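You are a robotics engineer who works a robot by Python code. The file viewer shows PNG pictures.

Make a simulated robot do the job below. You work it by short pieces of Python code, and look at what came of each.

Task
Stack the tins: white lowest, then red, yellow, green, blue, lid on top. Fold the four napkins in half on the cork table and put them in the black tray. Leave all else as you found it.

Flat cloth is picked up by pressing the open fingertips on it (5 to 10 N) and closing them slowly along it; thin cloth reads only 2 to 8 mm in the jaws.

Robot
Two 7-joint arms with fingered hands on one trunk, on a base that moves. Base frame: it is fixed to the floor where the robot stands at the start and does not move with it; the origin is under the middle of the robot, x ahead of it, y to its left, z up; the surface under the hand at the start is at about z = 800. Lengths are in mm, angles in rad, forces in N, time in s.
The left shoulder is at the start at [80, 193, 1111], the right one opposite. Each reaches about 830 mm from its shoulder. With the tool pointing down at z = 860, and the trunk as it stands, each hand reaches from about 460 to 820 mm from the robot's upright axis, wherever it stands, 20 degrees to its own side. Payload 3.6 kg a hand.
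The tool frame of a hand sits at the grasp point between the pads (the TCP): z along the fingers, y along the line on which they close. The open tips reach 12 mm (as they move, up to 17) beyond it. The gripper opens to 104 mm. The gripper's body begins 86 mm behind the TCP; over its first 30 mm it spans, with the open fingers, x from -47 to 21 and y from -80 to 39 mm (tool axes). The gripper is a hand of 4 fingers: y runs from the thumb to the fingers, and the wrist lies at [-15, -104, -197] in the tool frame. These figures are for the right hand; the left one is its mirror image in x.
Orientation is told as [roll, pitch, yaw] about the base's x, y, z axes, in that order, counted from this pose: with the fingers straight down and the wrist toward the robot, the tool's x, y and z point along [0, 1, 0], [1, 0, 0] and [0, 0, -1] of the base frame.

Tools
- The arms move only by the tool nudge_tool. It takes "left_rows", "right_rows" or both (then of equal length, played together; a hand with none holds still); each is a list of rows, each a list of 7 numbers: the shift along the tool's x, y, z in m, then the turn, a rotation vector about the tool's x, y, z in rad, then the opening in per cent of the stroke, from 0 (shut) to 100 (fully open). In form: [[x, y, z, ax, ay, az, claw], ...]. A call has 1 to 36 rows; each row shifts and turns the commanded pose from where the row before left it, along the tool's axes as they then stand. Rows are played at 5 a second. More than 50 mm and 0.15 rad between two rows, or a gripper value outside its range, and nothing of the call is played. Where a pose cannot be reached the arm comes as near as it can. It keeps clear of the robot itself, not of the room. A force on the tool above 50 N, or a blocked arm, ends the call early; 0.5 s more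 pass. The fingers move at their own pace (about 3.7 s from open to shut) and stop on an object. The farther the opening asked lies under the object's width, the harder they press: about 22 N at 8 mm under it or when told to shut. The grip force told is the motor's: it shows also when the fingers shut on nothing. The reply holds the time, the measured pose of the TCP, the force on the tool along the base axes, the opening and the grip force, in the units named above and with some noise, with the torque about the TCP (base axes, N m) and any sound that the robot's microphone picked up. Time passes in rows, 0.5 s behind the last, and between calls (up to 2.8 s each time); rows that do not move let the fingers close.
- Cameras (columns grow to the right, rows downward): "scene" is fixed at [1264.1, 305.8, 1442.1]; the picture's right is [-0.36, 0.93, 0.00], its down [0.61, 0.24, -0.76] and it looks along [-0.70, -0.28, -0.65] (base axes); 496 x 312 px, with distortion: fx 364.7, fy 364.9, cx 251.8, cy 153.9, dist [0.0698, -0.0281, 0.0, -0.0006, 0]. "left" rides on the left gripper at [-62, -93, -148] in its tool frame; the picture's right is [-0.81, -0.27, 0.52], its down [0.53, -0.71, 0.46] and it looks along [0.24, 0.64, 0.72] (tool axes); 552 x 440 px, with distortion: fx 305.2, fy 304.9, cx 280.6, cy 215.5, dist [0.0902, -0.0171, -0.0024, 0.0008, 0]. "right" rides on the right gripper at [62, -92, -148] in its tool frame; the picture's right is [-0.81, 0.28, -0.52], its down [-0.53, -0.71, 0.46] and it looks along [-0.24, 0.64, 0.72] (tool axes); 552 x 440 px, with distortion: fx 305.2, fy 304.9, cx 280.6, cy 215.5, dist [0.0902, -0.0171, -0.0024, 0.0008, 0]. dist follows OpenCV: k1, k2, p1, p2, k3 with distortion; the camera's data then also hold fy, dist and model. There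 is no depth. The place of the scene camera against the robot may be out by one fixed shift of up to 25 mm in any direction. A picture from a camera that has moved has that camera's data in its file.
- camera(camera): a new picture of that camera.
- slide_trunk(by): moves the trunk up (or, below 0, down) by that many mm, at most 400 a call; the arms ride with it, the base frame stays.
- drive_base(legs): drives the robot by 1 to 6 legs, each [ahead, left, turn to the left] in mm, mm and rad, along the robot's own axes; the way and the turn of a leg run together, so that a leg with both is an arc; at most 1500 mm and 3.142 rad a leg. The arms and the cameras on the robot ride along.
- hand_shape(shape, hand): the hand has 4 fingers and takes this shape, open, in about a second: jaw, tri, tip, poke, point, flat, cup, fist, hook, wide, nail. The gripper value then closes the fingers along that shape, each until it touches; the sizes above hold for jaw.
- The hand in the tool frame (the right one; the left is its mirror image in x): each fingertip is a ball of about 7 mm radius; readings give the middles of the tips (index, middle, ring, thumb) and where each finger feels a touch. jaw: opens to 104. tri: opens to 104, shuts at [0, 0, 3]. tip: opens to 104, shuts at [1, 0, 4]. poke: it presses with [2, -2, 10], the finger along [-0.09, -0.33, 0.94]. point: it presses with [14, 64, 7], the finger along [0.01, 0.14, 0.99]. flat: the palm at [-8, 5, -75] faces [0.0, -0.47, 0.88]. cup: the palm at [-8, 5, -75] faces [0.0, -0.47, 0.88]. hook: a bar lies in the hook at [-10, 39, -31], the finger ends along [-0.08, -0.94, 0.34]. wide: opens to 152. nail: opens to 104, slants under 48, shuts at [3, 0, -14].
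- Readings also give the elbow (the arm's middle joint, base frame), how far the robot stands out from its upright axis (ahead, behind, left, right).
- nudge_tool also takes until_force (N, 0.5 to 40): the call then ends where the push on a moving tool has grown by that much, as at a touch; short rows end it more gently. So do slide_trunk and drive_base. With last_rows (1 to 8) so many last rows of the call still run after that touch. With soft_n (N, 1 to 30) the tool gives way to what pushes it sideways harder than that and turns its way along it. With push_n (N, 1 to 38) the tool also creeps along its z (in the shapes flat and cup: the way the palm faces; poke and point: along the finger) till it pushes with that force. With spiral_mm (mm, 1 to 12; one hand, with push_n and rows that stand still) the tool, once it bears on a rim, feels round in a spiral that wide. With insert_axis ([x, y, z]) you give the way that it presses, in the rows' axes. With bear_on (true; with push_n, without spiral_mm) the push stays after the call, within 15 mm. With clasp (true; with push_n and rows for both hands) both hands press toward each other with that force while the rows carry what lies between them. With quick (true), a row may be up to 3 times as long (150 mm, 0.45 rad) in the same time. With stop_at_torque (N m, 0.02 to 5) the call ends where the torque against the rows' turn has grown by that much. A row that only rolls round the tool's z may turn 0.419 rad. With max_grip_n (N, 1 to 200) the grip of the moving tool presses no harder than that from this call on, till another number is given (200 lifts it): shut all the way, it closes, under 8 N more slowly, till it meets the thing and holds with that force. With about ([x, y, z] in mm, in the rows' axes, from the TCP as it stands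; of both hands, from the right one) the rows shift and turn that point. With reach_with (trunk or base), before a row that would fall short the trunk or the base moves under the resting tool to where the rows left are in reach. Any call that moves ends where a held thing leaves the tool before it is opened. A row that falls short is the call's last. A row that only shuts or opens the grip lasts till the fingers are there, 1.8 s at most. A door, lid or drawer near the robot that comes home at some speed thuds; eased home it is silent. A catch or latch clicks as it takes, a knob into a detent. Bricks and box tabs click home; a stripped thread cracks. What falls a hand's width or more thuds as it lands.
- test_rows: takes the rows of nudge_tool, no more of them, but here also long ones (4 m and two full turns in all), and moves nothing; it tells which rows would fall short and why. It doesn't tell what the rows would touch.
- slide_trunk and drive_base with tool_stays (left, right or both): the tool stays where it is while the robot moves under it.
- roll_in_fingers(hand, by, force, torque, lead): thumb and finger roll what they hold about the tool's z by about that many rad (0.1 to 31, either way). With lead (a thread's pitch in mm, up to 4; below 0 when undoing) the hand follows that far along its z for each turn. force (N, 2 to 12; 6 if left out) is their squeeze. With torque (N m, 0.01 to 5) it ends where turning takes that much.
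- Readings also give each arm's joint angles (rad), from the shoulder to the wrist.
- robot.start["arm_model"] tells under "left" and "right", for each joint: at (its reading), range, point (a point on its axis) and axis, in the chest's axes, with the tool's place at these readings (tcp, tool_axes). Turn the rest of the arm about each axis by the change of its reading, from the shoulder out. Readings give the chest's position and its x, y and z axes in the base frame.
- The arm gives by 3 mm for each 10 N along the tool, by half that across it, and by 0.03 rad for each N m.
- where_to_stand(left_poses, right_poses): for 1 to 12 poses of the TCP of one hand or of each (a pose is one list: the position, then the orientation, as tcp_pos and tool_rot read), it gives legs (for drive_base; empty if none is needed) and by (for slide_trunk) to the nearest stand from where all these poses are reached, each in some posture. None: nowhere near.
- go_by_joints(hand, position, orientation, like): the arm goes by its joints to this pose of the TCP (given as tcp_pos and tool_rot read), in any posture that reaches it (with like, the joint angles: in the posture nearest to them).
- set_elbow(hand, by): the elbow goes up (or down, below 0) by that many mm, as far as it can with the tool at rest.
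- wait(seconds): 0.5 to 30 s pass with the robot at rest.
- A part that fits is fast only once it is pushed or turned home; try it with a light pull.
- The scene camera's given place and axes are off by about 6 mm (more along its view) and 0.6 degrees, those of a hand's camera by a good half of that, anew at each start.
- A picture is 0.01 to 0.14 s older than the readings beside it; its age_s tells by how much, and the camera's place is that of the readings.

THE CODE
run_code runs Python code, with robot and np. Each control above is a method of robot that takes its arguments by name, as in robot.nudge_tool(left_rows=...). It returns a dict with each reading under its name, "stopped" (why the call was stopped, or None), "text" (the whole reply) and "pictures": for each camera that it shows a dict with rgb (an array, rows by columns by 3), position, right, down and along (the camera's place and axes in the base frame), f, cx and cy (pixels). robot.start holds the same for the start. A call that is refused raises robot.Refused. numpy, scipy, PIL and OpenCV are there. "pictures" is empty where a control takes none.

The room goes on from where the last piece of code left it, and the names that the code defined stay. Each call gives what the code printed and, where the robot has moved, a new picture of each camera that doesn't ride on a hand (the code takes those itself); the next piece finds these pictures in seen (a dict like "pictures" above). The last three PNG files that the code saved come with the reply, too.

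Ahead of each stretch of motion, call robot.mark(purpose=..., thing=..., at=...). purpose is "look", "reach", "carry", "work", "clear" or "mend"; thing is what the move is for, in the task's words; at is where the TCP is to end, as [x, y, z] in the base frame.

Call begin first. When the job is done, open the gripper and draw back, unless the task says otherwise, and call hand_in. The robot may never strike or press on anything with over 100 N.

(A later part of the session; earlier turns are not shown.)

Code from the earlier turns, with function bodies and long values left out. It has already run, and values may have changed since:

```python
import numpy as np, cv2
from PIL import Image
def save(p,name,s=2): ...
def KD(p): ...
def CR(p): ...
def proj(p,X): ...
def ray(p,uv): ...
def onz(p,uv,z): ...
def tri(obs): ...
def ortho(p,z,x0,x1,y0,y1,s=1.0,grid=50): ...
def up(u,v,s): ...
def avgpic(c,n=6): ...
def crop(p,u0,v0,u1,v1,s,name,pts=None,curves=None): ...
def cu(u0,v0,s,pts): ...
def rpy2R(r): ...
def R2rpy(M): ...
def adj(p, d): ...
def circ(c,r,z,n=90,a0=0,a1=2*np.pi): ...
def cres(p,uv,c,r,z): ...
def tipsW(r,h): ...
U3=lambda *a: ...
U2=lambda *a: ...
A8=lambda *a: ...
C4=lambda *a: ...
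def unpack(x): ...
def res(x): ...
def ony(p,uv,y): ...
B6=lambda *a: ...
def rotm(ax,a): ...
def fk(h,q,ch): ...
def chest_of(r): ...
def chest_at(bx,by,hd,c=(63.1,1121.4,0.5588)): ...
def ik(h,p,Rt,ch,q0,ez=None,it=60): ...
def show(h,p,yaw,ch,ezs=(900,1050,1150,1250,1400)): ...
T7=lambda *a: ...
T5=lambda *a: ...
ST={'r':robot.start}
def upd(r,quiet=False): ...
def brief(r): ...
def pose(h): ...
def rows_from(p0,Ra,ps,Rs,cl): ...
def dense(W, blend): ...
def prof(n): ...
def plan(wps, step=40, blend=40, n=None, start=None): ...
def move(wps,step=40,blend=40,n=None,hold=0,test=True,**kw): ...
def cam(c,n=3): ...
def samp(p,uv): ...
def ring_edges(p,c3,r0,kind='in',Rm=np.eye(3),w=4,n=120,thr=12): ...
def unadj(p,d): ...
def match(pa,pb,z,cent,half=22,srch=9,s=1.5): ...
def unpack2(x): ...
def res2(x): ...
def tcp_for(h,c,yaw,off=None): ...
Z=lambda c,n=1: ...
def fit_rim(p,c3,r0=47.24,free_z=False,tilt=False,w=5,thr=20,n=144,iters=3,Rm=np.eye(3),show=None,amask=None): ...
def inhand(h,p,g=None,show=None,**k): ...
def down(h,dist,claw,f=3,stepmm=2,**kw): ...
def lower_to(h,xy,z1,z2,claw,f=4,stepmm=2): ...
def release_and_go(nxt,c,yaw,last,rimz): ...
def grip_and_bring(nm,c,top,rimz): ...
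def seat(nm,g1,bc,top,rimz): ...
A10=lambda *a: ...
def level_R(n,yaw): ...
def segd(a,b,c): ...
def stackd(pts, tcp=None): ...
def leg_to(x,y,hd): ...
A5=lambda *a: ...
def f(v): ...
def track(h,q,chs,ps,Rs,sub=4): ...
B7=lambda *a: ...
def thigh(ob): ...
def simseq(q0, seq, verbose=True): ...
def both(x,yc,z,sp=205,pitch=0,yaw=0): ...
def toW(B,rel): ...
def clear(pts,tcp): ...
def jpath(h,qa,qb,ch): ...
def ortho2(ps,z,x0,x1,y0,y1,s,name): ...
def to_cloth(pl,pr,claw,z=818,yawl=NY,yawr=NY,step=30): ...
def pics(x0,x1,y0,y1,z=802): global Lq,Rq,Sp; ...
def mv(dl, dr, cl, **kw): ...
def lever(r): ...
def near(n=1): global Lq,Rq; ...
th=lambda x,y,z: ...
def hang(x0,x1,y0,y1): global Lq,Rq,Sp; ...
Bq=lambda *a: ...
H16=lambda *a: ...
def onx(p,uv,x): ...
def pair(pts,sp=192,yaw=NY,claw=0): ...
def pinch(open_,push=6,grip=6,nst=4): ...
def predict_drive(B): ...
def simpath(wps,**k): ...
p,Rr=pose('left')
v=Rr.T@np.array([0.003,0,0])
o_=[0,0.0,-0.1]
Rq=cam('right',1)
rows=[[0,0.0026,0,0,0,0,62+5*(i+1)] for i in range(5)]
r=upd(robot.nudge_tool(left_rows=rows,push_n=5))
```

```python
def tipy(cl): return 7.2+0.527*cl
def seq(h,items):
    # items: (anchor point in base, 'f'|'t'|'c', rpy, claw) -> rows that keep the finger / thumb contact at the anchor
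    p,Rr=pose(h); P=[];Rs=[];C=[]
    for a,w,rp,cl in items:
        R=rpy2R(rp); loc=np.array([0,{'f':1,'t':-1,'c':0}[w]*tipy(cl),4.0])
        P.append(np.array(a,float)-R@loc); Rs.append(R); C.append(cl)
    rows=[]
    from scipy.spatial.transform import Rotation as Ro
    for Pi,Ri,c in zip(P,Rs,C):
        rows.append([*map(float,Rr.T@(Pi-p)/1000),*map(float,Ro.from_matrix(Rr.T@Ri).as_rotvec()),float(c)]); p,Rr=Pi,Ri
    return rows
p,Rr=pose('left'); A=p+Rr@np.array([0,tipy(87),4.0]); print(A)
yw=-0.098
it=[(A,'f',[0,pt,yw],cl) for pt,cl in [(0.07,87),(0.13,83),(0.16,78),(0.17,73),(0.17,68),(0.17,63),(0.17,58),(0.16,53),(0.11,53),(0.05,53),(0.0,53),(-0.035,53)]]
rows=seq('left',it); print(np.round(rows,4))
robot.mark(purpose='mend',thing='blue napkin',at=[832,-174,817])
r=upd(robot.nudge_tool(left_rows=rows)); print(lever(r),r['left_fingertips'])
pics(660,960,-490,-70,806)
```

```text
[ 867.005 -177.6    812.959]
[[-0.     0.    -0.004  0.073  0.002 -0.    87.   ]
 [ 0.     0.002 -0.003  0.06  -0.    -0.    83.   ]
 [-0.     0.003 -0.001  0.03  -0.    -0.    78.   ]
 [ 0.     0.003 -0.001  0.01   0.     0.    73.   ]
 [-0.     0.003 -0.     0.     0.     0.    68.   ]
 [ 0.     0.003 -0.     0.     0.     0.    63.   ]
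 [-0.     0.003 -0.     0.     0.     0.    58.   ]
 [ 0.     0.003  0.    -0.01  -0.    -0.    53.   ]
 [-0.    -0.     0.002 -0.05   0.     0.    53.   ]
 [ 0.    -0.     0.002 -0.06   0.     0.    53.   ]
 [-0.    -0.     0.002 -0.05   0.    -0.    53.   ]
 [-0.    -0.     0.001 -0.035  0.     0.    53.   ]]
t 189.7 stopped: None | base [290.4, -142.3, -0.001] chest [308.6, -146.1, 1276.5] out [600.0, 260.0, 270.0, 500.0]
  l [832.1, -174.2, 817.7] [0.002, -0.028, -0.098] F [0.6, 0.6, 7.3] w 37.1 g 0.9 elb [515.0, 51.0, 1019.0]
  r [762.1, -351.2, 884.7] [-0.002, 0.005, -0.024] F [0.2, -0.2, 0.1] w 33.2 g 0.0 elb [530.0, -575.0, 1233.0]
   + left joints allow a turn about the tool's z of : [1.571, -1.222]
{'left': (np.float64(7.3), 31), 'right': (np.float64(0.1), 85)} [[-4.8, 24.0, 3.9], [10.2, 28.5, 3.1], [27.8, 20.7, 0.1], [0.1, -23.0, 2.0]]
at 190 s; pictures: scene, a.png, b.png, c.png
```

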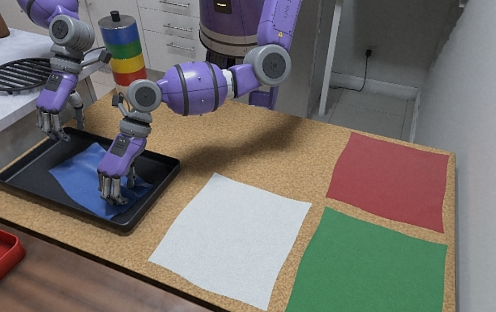

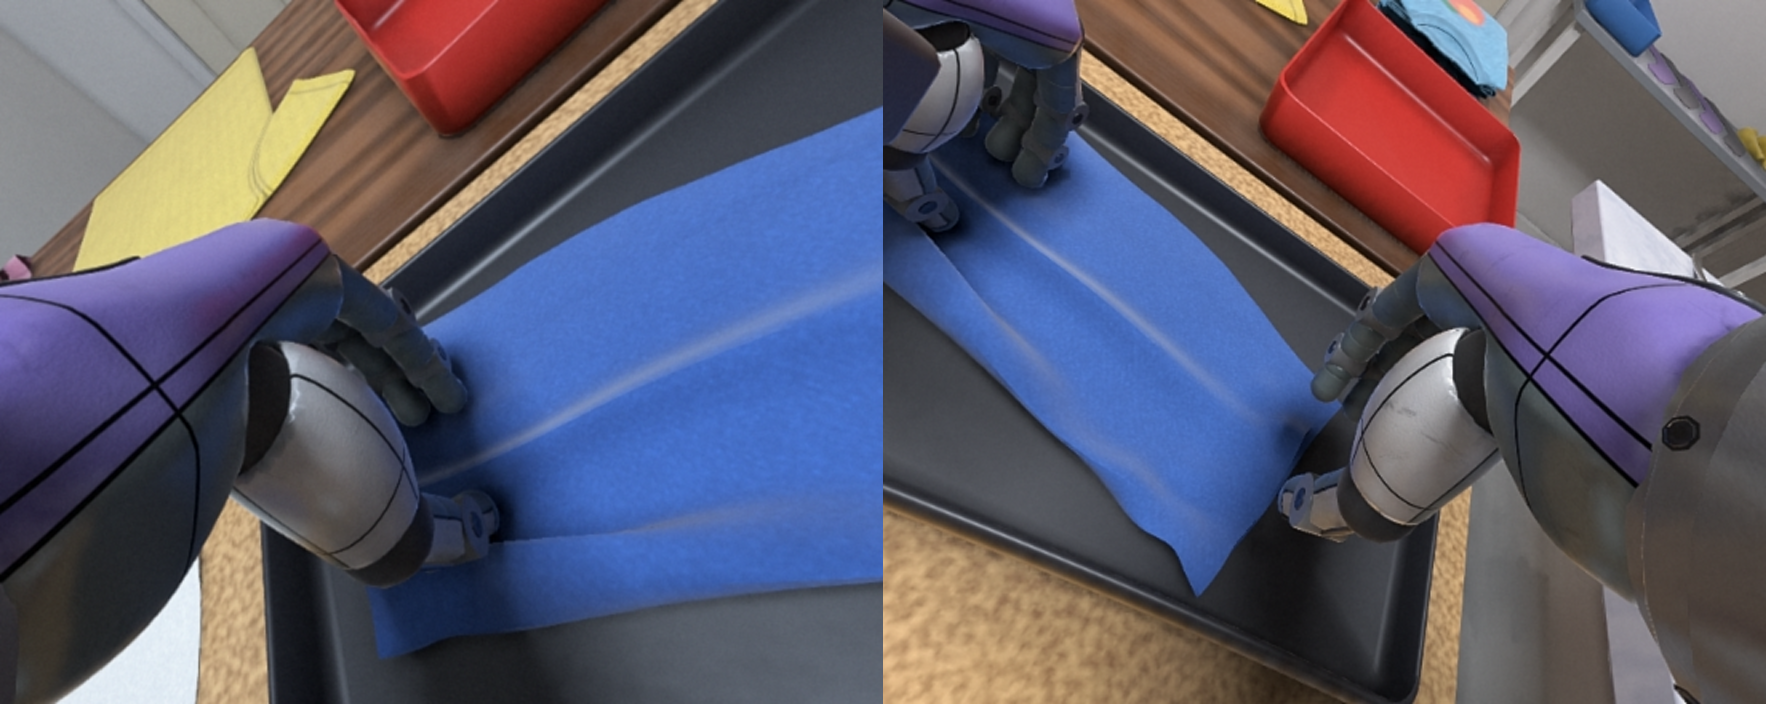

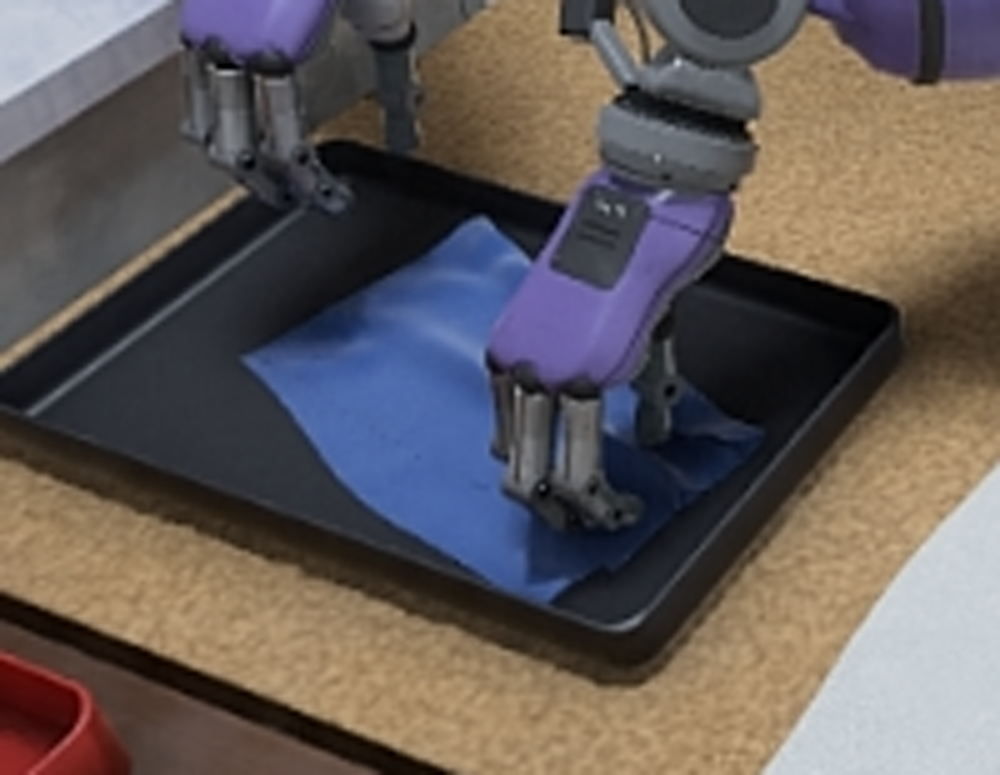

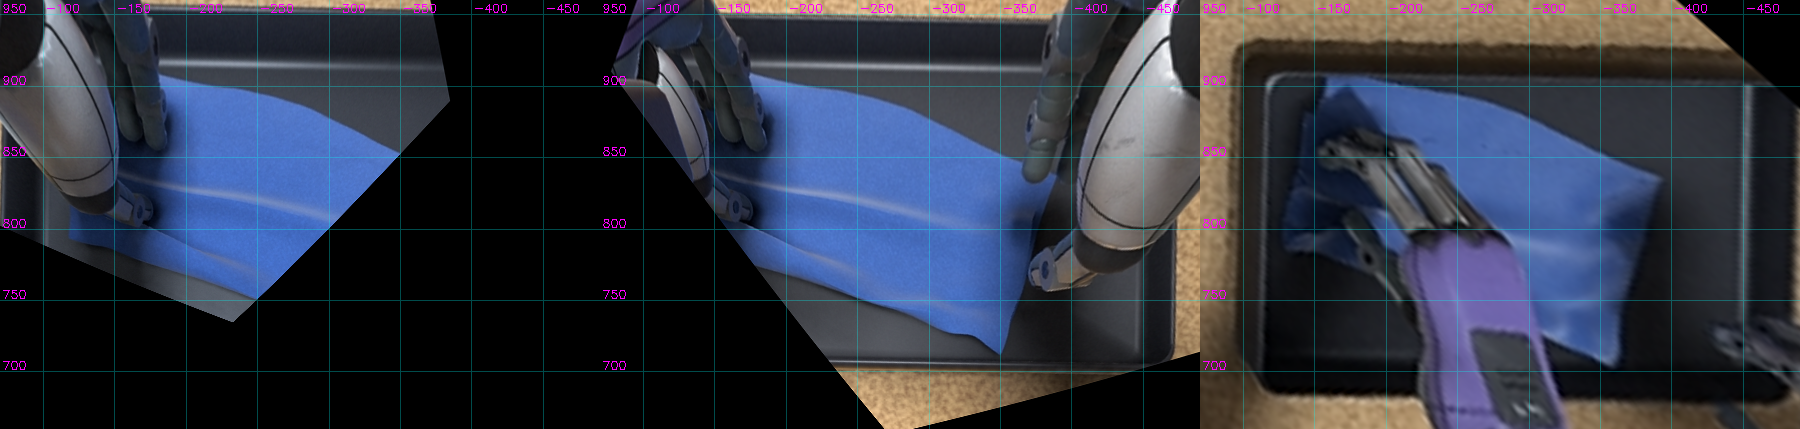

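```python
p,Rr=pose('left'); print(p)
dl=[(p+np.array([-38*t,6*t,0.6*min(1,3*t)]),[0,-0.04,-0.098+0.08*t]) for t in (0.08,0.22,0.4,0.6,0.78,0.92,1.0,1.0)]
e=dl[-1][0]
dl+=[(e+[0,0,8],[0,-0.03,-0.02]),(e+[-3,3,24],[0,-0.015,-0.02]),(e+[-14,8,36],[0,0,-0.02]),(e+[-24,10,38],[0,0,-0.02])]
robot.mark(purpose='mend',thing='blue napkin',at=[float(v) for v in dl[-1][0]])
r=mv(dl,None,[35]*len(dl)); print(lever(r),r['left_fingertips'])
pics(660,960,-490,-70,806)
```

```text
[ 832.1 -174.2  817.7]
t 192.7 stopped: None | base [290.5, -142.3, -0.001] chest [309.4, -146.1, 1276.2] out [540.0, 260.0, 290.0, 500.0]
  l [769.1, -156.7, 852.5] [-0.002, -0.003, -0.018] F [0.0, 0.4, 0.1] w 35.3 g 0.1 elb [481.0, 78.0, 998.0]
  r [762.6, -351.2, 884.7] [-0.002, 0.005, -0.024] F [0.3, -0.1, 0.3] w 33.2 g 0.0 elb [530.0, -575.0, 1233.0]
   + left joints allow a turn about the tool's z of : [2.443, -1.396]
{'left': (np.float64(0.1), 20), 'right': (np.float64(0.3), 127)} [[-6.4, 24.7, 3.8], [11.9, 24.7, 4.0], [26.5, 26.3, -0.4], [0.1, -26.9, 2.2]]
at 193 s; pictures: scene, a.png, b.png, c.png
```

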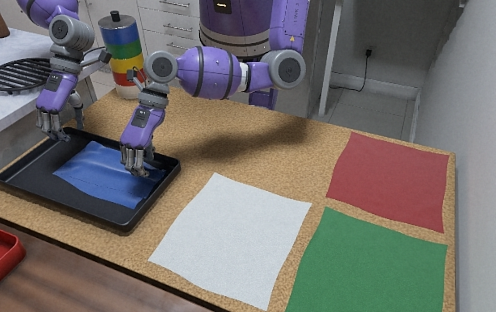

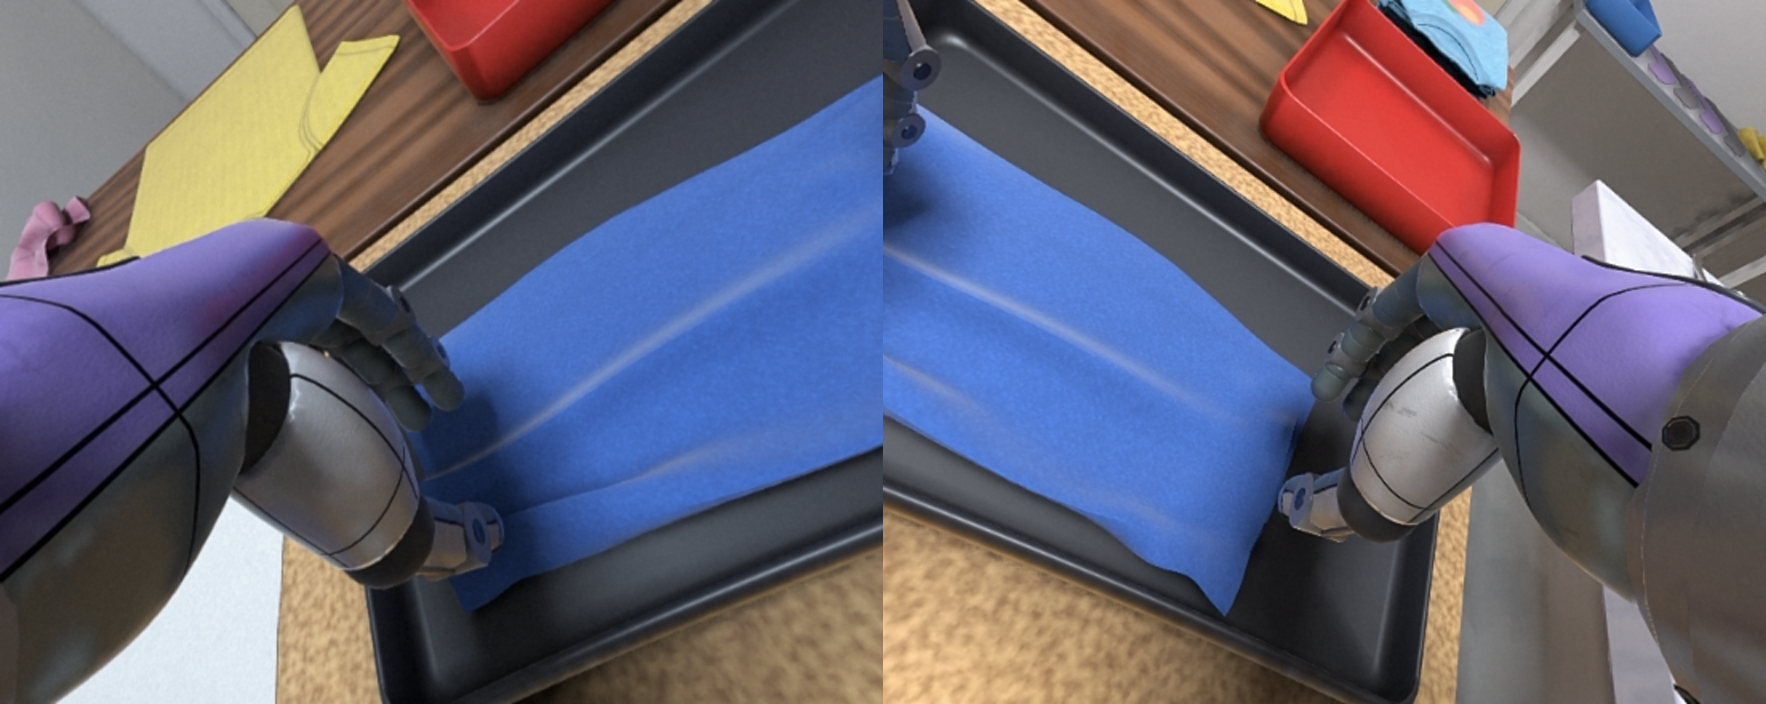

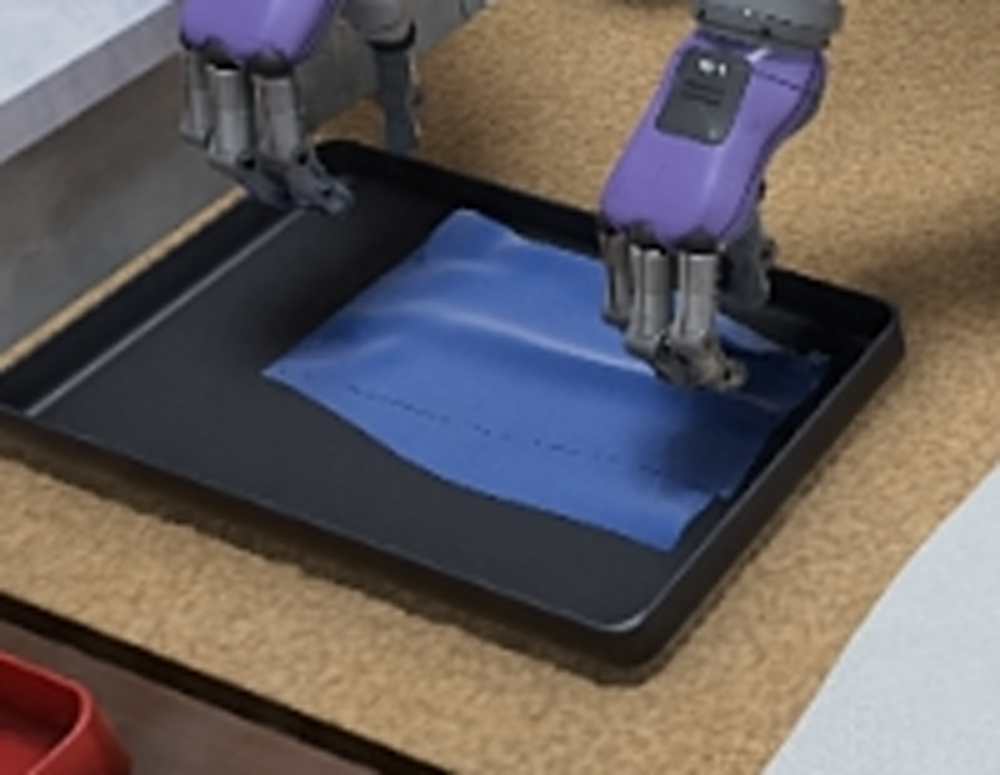

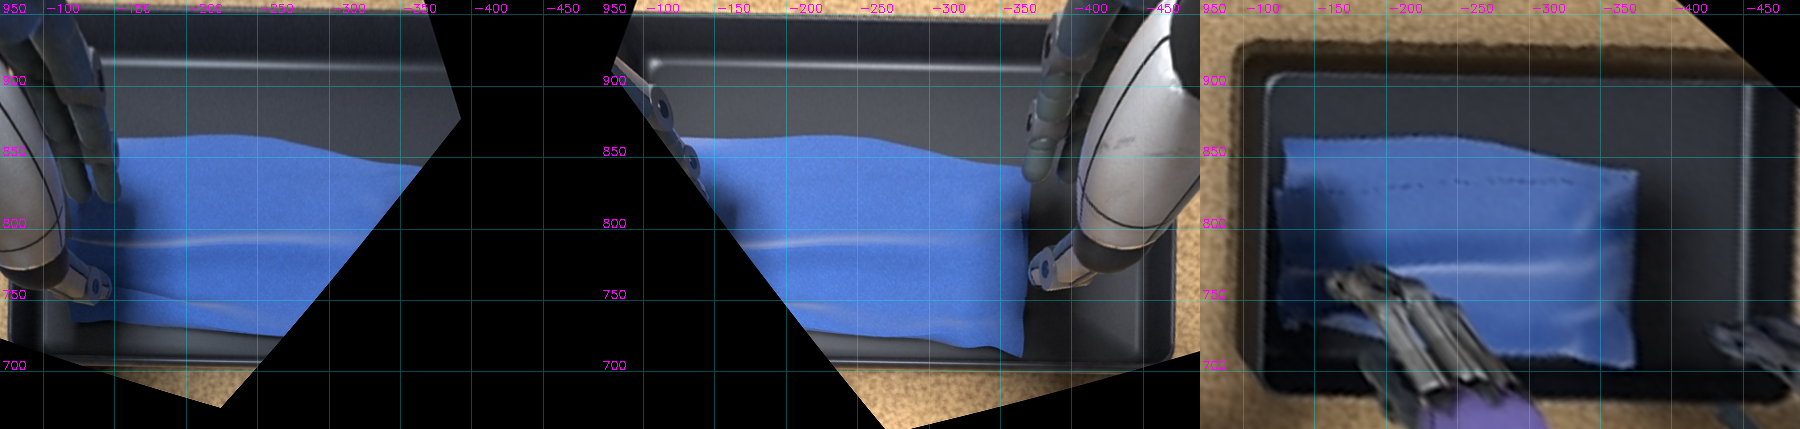

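```python
yw=-0.06; A=np.array([811,-164,813.8])
it=[(A+[-8,4,24],'f',[0,0.07,-0.04],42),(A+[-3,1,13],'f',[0,0.14,yw],48),(A+[0,0,6],'f',[0,0.19,yw],54),(A+[0,0,2],'f',[0,0.2,yw],55),(A,'f',[0,0.2,yw],55),(A,'f',[0,0.15,yw],55),(A,'f',[0,0.09,yw],55),(A,'f',[0,0.04,yw],55),(A+[0,0,.3],'f',[0,0.0,yw],55)]
rows=seq('left',it); print(robot.test_rows(left_rows=rows)['text'])
robot.mark(purpose='mend',thing='blue napkin',at=[775,-162,818])
r=upd(robot.nudge_tool(left_rows=rows)); print(lever(r),r['left_fingertips'])
pics(660,960,-490,-70,806)
```

```text
every row is in reach
left fingertips at the last pose, as now bent (base frame): [[799.0, -170.0, 814.0], [800.0, -153.0, 814.0], [802.0, -137.0, 818.0], [748.0, -161.0, 815.0]]
t 194.7 stopped: None | base [290.4, -142.3, -0.001] chest [308.8, -146.1, 1276.6] out [550.0, 260.0, 290.0, 500.0]
  l [775.0, -162.5, 818.0] [0.004, 0.004, -0.065] F [-0.1, 0.0, 0.8] w 57.0 g 0.0 elb [481.1, 75.0, 998.0]
  r [762.2, -351.1, 884.5] [-0.002, 0.005, -0.024] F [-0.1, 0.0, 0.6] w 33.2 g 0.1 elb [530.0, -575.0, 1233.0]
   + left joints allow a turn about the tool's z of : [2.094, -1.222]
{'left': (np.float64(0.8), 11), 'right': (np.float64(0.6), 48)} [[-5.7, 36.5, 3.8], [10.9, 35.1, 3.3], [26.0, 36.2, -0.2], [0.5, -37.1, 2.9]]
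at 195 s; pictures: scene, a.png, b.png, c.png
```

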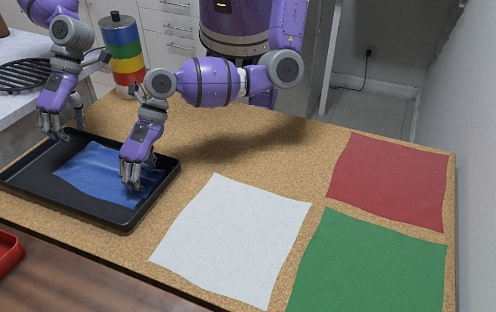

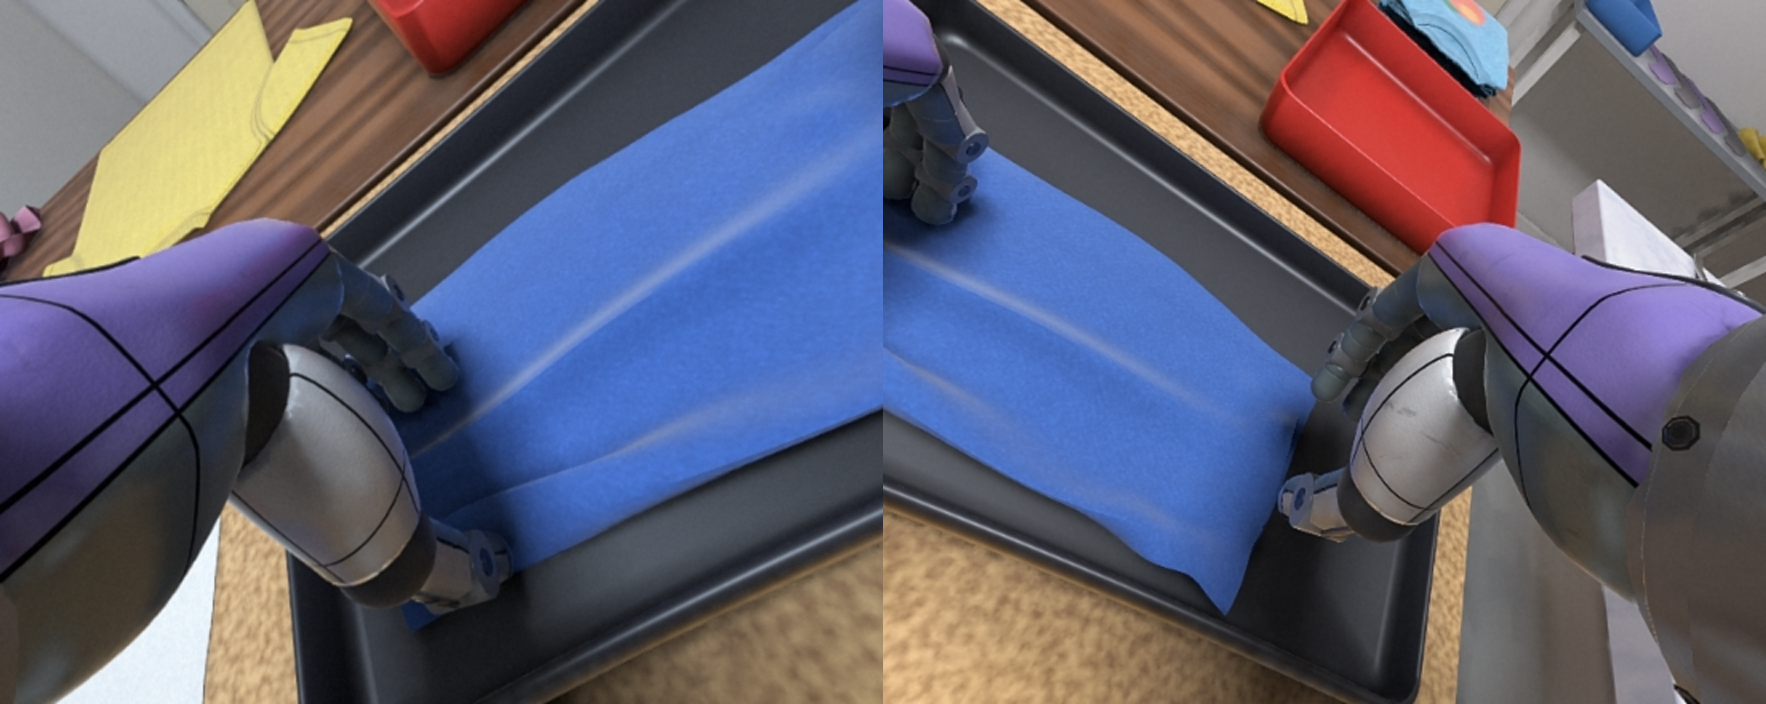

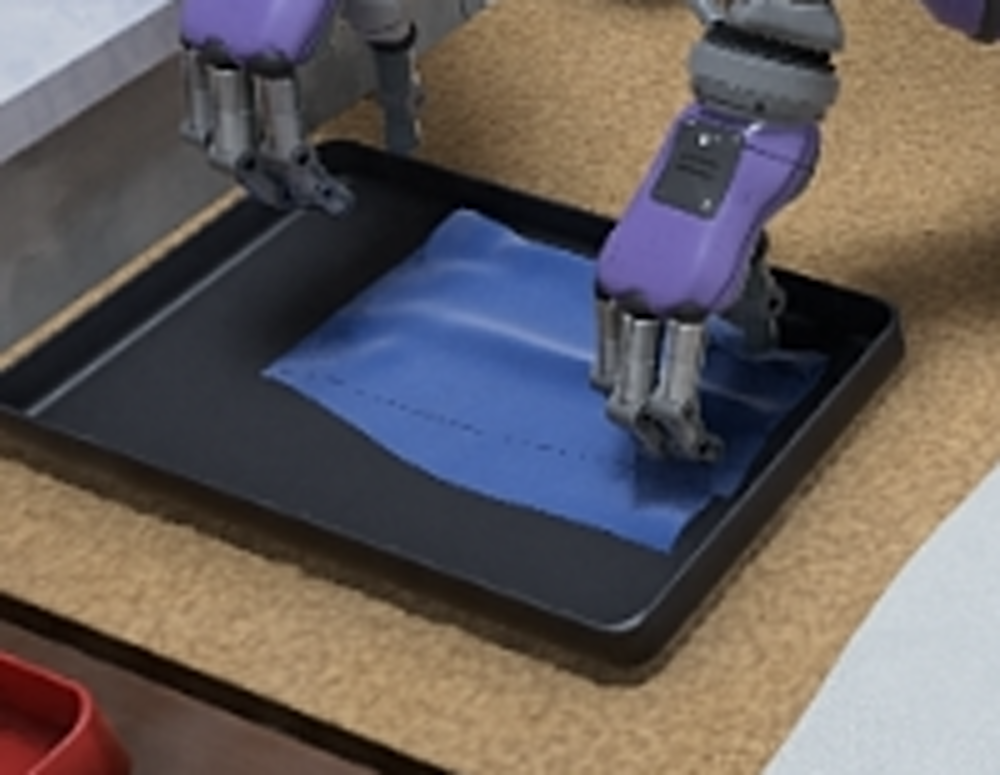

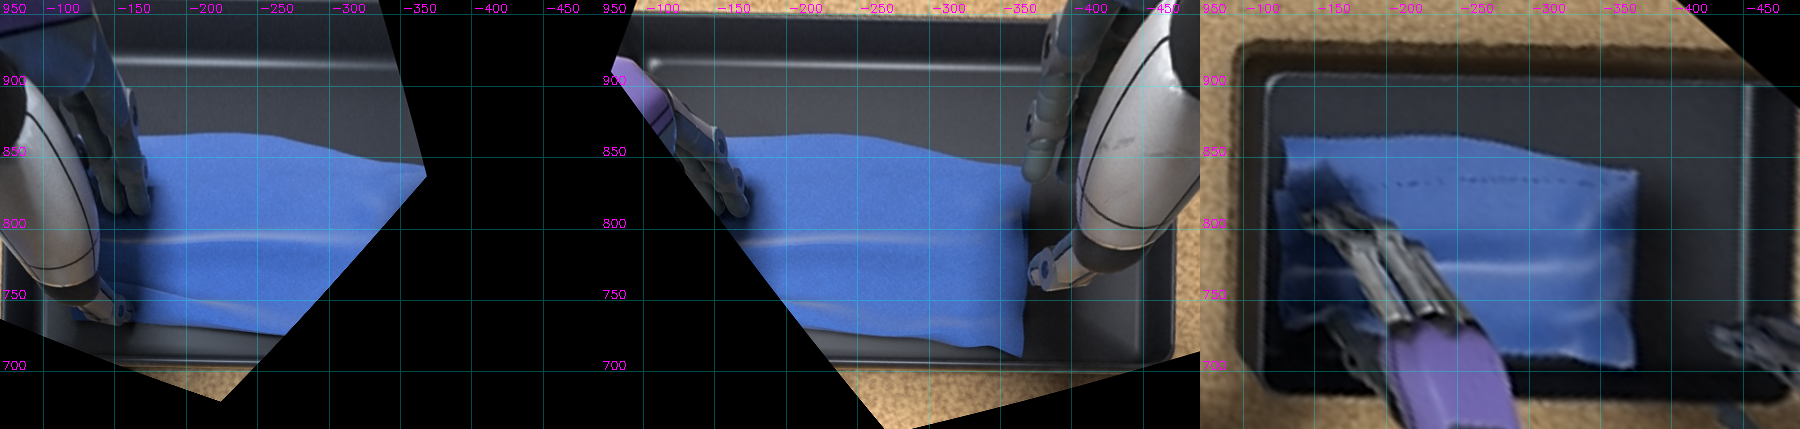

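```python
robot.mark(purpose='mend',thing='blue napkin',at=[776,-162,816])
r=upd(robot.nudge_tool(left_rows=[[0,0.001,0,-0.022,0,0,55]]+Z(55,3),push_n=7)); print(lever(r),r['left_fingertips'])
near()
```

```text
t 196.1 stopped: None | base [290.5, -142.3, -0.001] chest [308.4, -146.0, 1276.7] out [550.0, 260.0, 290.0, 500.0]
  l [775.8, -163.3, 817.1] [0.0, -0.016, -0.066] F [-0.6, 0.6, 9.1] w 57.0 g 0.2 elb [479.0, 75.0, 997.0]
  r [761.9, -351.1, 884.4] [-0.002, 0.005, -0.024] F [0.1, 0.2, -0.1] w 33.2 g 0.1 elb [530.0, -574.0, 1233.0]
   + left_mean force : [-0.45, 0.47, 6.75]
   + right_mean force : [0.06, -0.02, 0.31]
   + left joints allow a turn about the tool's z of : [2.269, -1.222]
{'left': (np.float64(9.1), 20), 'right': (np.float64(-0.1), 22)} [[-5.7, 36.5, 3.8], [10.9, 35.1, 3.3], [26.0, 36.2, -0.2], [1.4, -36.9, 3.4]]
at 196 s; pictures: scene, a.png
```

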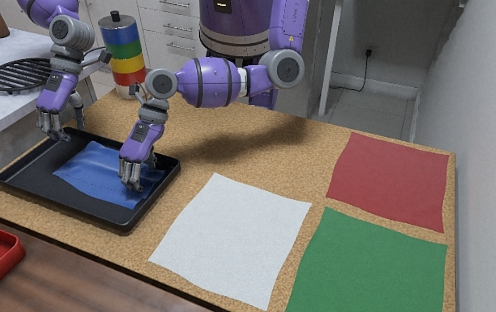

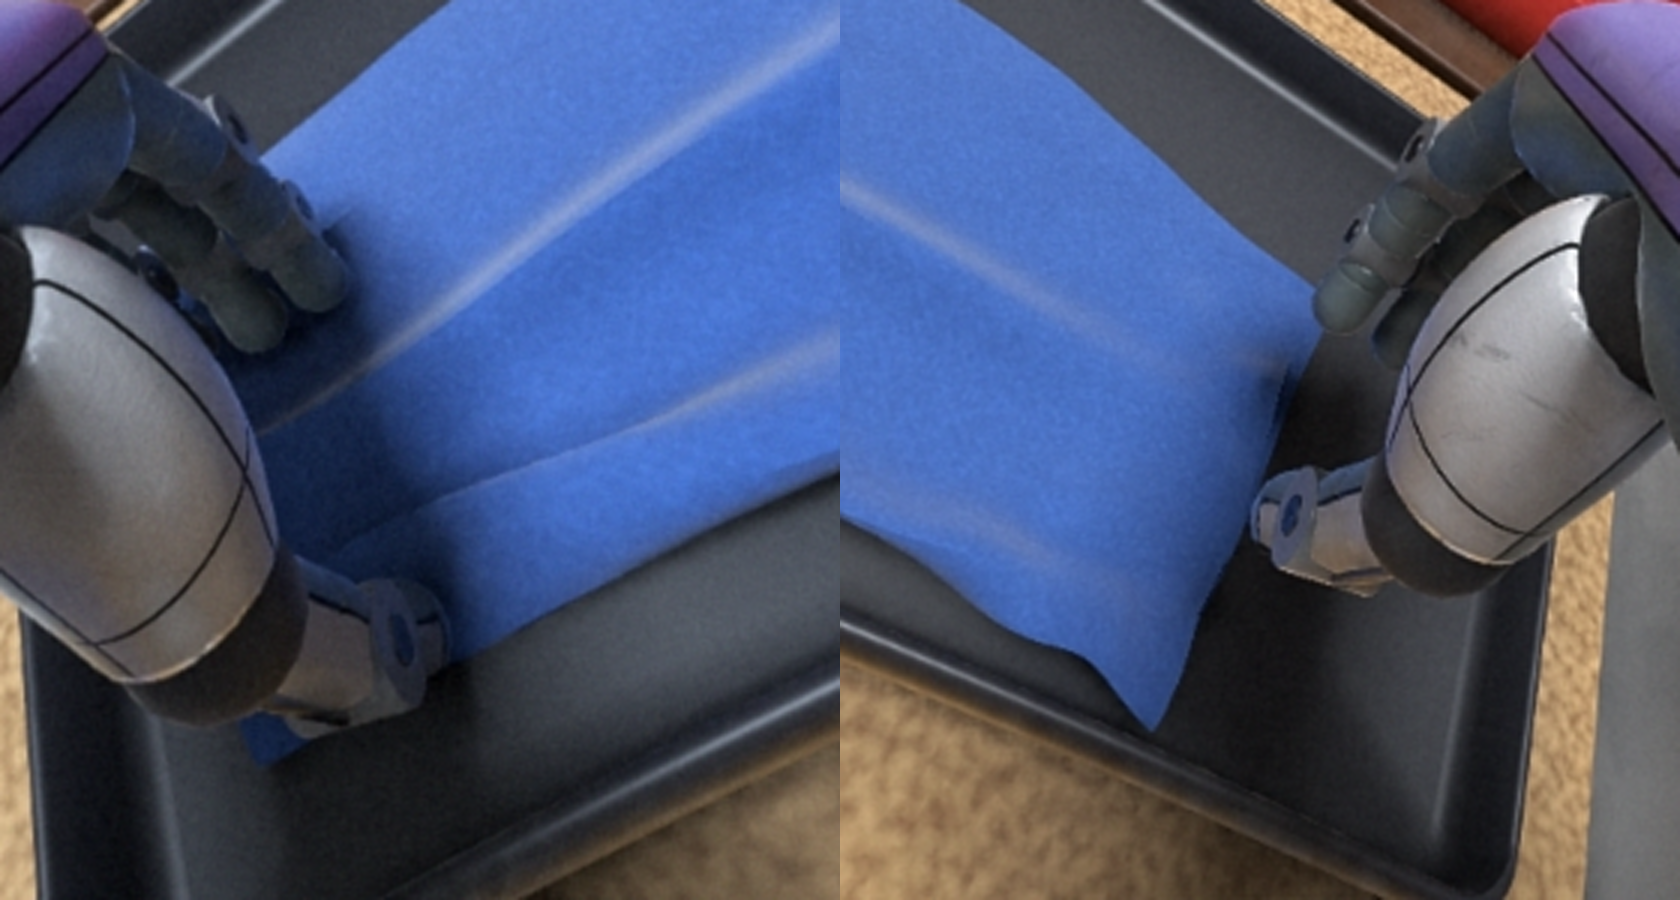

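```python
cls=[59,63,67,71,75,79,83,86,88]
rows=[];c0=55
for i,c in enumerate(cls):
    rows.append([0,0.527*(c-c0)/1000,0,0.0012,0,0,c]); c0=c
robot.mark(purpose='mend',thing='blue napkin',at=[793,-164,817])
r=upd(robot.nudge_tool(left_rows=rows,push_n=8)); print(lever(r),r['left_fingertips'])
pics(660,960,-490,-70,806)
```

```text
t 198.4 stopped: None | base [290.4, -142.3, -0.001] chest [308.5, -146.1, 1276.6] out [580.0, 260.0, 290.0, 500.0]
  l [793.9, -164.7, 816.1] [0.005, -0.023, -0.065] F [-1.2, 0.5, 7.5] w 95.9 g 0.8 elb [489.0, 68.0, 1002.0]
  r [762.1, -351.1, 884.7] [-0.002, 0.005, -0.024] F [-0.1, 0.0, 0.3] w 33.2 g 0.0 elb [530.0, -575.0, 1233.0]
   + left_touch : [None, None, None, [-0.4, -56.2, 10.4]]
   + left joints allow a turn about the tool's z of : [1.92, -1.222]
{'left': (np.float64(7.5), -31), 'right': (np.float64(0.3), -2)} [[-6.5, 51.7, 4.0], [11.2, 56.7, 4.3], [28.3, 50.4, -0.2], [0.6, -56.5, 3.1]]
at 199 s; pictures: scene, a.png, b.png, c.png
```

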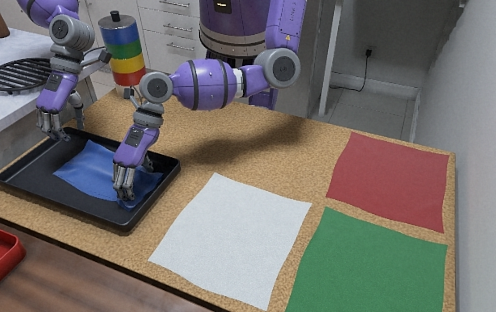

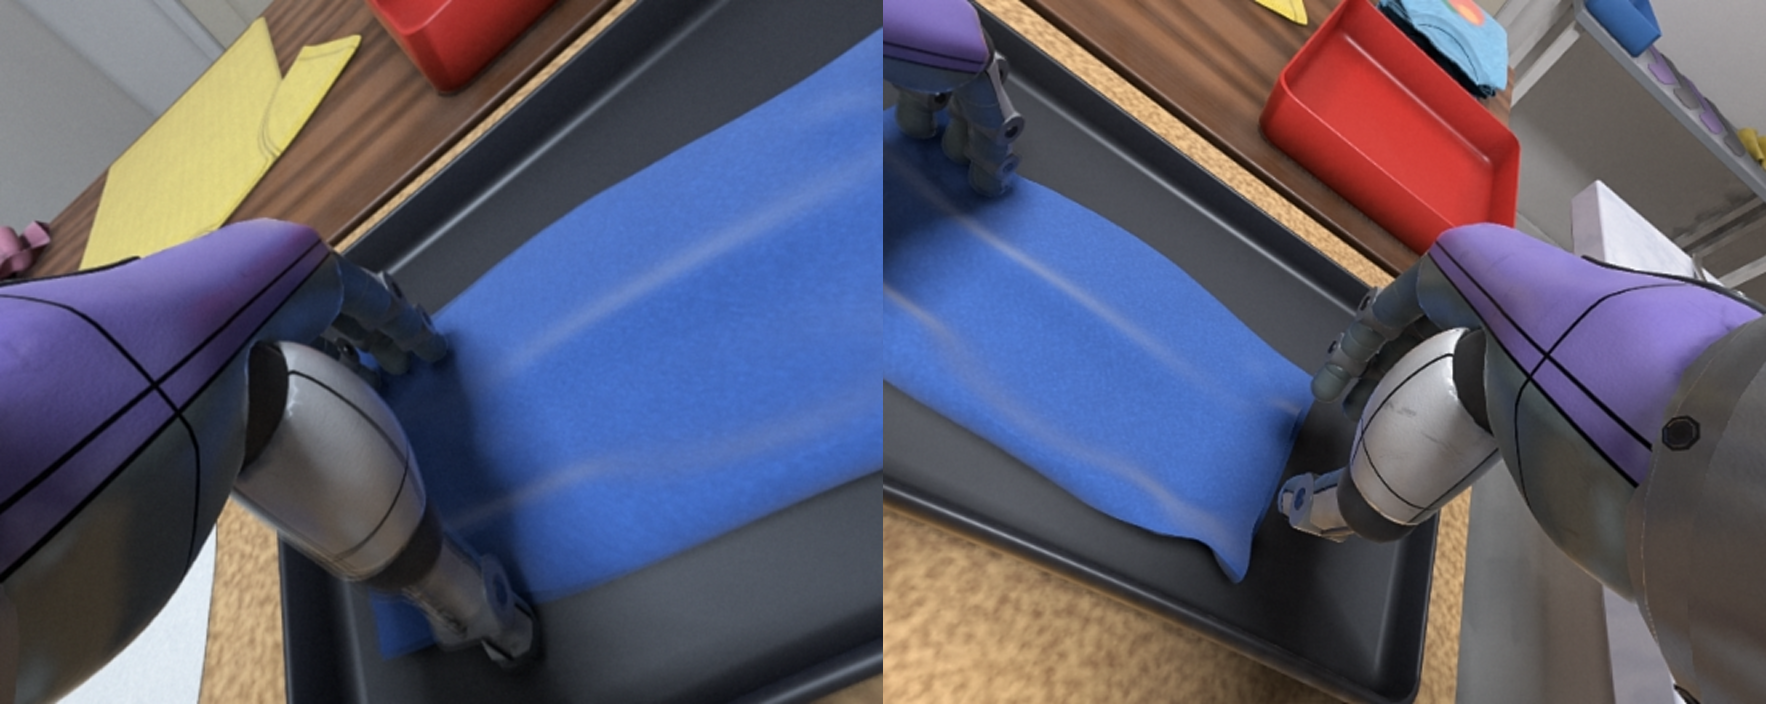

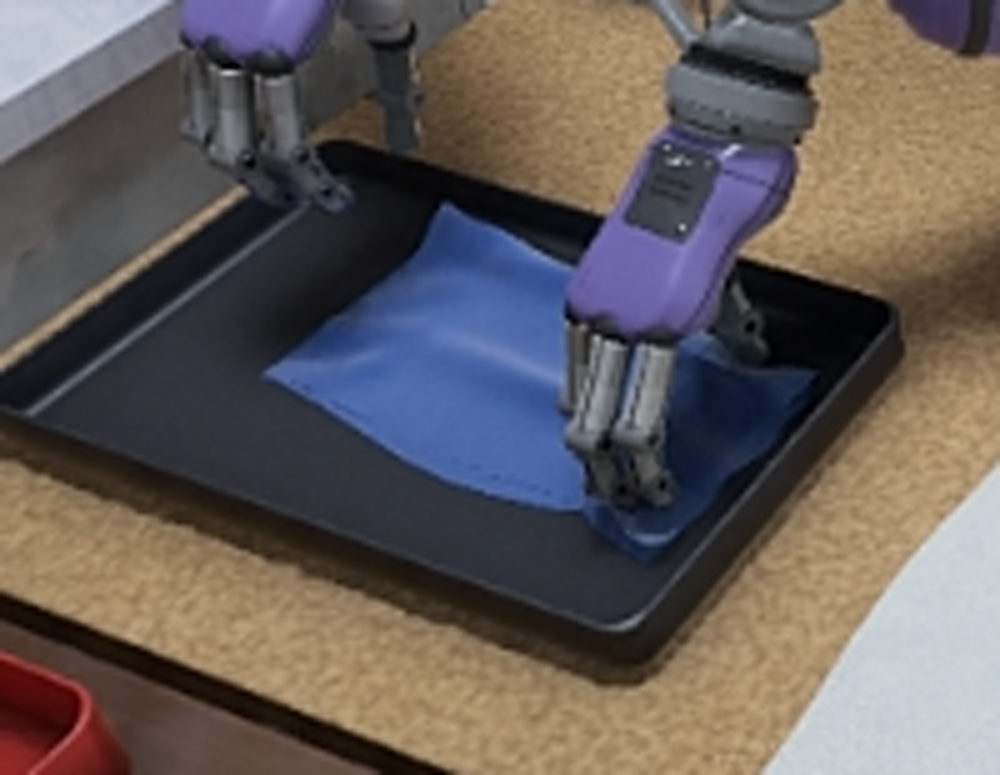

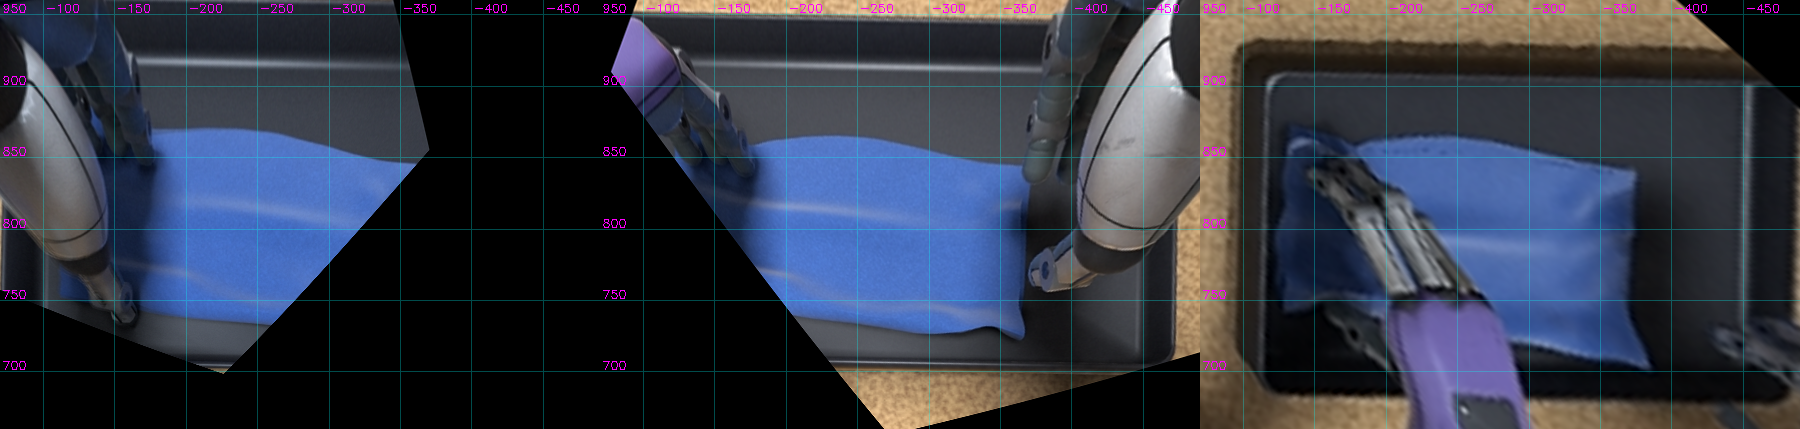

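```python
Sp=cam('scene',8)
ortho2([Sp],801,360,1000,-80,560,1.6,'a.png')
C=np.array([827.5,103])
def path_test(wps,**k):
    rows,tr=plan(wps,**k); t=robot.test_rows(**rows)['text']; print(len(rows['left_rows']),t); simpath(wps,**k)
pl,_=pose('left');pr,_=pose('right')
g=pair([(C[0],C[1],875),(C[0],C[1],826)],sp=190,claw=53)
wps={'left':[(pl+[0,0,62],[0,0,-0.05],75)]+g['left'],'right':[(pr+[10,-4,0],[0,0,-0.03],40)]+g['right']}
path_test(wps,step=40,blend=40)
g2=pair([(C[0],C[1],875),(C[0],C[1],812),(C[0],C[1],960),(C[0]-143,C[1]+6,819)],sp=190,claw=53)
w2={'left':[(pl+[0,0,62],[0,0,-0.05],75)]+g2['left'],'right':[(pr+[10,-4,0],[0,0,-0.03],40)]+g2['right']}
path_test(w2,step=48,blend=5)
```

```text
13 every row is in reach
left fingertips at the last pose, as now bent (base frame): [[874.0, 191.0, 815.0], [881.0, 208.0, 816.0], [877.0, 224.0, 820.0], [782.0, 201.0, 817.0]]
right fingertips at the last pose, as now bent (base frame): [[849.0, 13.0, 821.0], [848.0, -4.0, 821.0], [847.0, -20.0, 825.0], [799.0, 9.0, 822.0]]
left end elbow [ 444.  255. 1068.] stack clearance 265 elbow ymax 265 err 0.0
right end elbow [ 595. -233. 1147.] stack clearance 107 elbow ymax -233 err 0.0
20 every row is in reach
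left fingertips at the last pose, as now bent (base frame): [[731.0, 197.0, 810.0], [737.0, 214.0, 811.0], [734.0, 230.0, 815.0], [639.0, 206.0, 811.0]]
right fingertips at the last pose, as now bent (base frame): [[706.0, 19.0, 815.0], [705.0, 2.0, 815.0], [704.0, -14.0, 819.0], [656.0, 15.0, 816.0]]
left end elbow [ 327.  315. 1110.] stack clearance 266 elbow ymax 316 err 0.0
right end elbow [ 599. -258. 1139.] stack clearance 107 elbow ymax -228 err 0.0
at 199 s; pictures: scene, a.png
```

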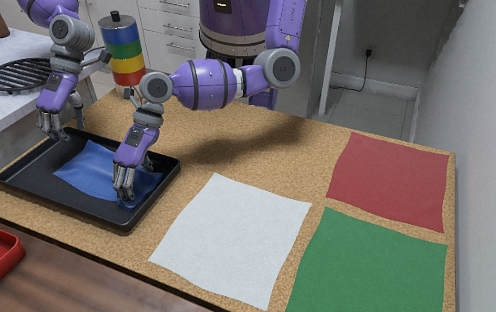

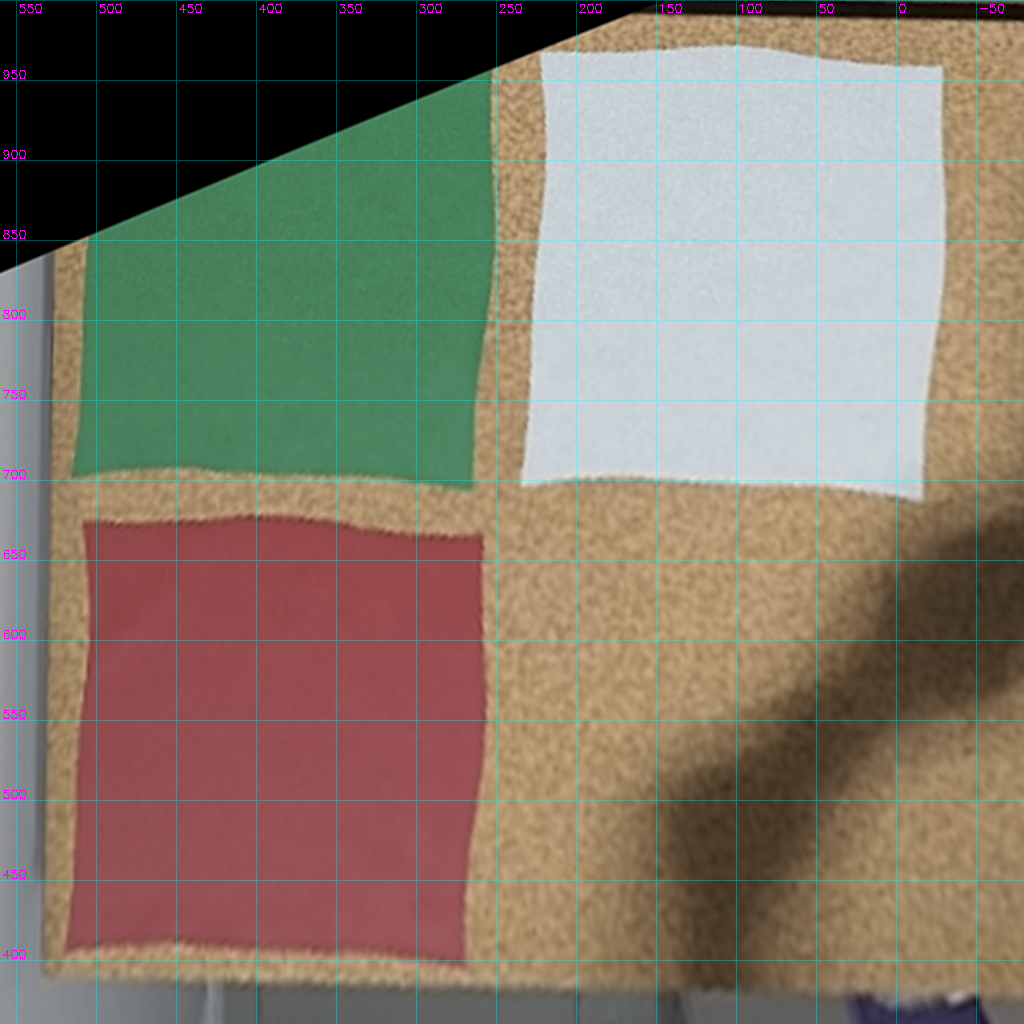

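```python
C=np.array([830,98.])
pl,_=pose('left');pr,_=pose('right')
g=pair([(C[0],C[1]-15,878),(C[0],C[1],818)],sp=190,claw=53)
wps={'left':[(pl+[0,0,66],[0,-0.01,-0.05],80)]+g['left'],'right':[(pr+[16,-6,4],[0,0,-0.03],40)]+g['right']}
rows,tr=plan(wps,step=38,blend=35)
print(np.c_[tr['left'][:,:3],tr['right'][:,:3],tr['left'][:,1]-tr['right'][:,1]].round())
simpath(wps,step=38,blend=35)
robot.mark(purpose='reach',thing='white napkin',at=[834,193,818])
r=move(wps,step=38,blend=35)
pics(660,1000,-80,280,802)
```

```text
[[ 794. -165.  831.  774. -349.  887.  185.]
 [ 794. -163.  860.  783. -324.  888.  161.]
 [ 797. -136.  881.  787. -291.  887.  155.]
 [ 801. -100.  881.  792. -258.  886.  158.]
 [ 806.  -63.  881.  797. -225.  885.  162.]
 [ 810.  -26.  880.  801. -192.  884.  165.]
 [ 814.   10.  880.  806. -159.  883.  169.]
 [ 819.   47.  880.  810. -125.  882.  172.]
 [ 823.   83.  879.  815.  -92.  880.  176.]
 [ 827.  120.  879.  820.  -59.  879.  179.]
 [ 831.  157.  877.  824.  -27.  875.  183.]
 [ 834.  183.  854.  826.   -5.  850.  189.]
 [ 834.  190.  830.  826.    0.  829.  190.]
 [ 834.  193.  818.  826.    3.  818.  190.]]
left end elbow [ 447.  249. 1064.] stack clearance 265 elbow ymax 258 err 0.0
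right end elbow [ 593. -233. 1144.] stack clearance 109 elbow ymax -233 err 0.0
t 202.3 stopped: None | base [290.5, -142.3, -0.001] chest [309.0, -146.1, 1276.6] out [610.0, 260.0, 470.0, 260.0]
  l [832.1, 194.5, 812.9] [-0.002, 0.009, -0.038] F [0.0, 0.0, 0.1] w 54.9 g 0.1 elb [447.0, 247.0, 1062.0]
  r [826.7, 3.1, 818.3] [0.0, 0.0, -0.035] F [0.4, -0.4, 0.0] w 54.2 g 0.1 elb [583.0, -240.0, 1120.0]
   + left joints allow a turn about the tool's z of : [1.047, -1.047]
   + right joints allow a turn about the tool's z of : [0.175, -0.873]
at 202 s; pictures: scene, a.png, b.png, c.png
```

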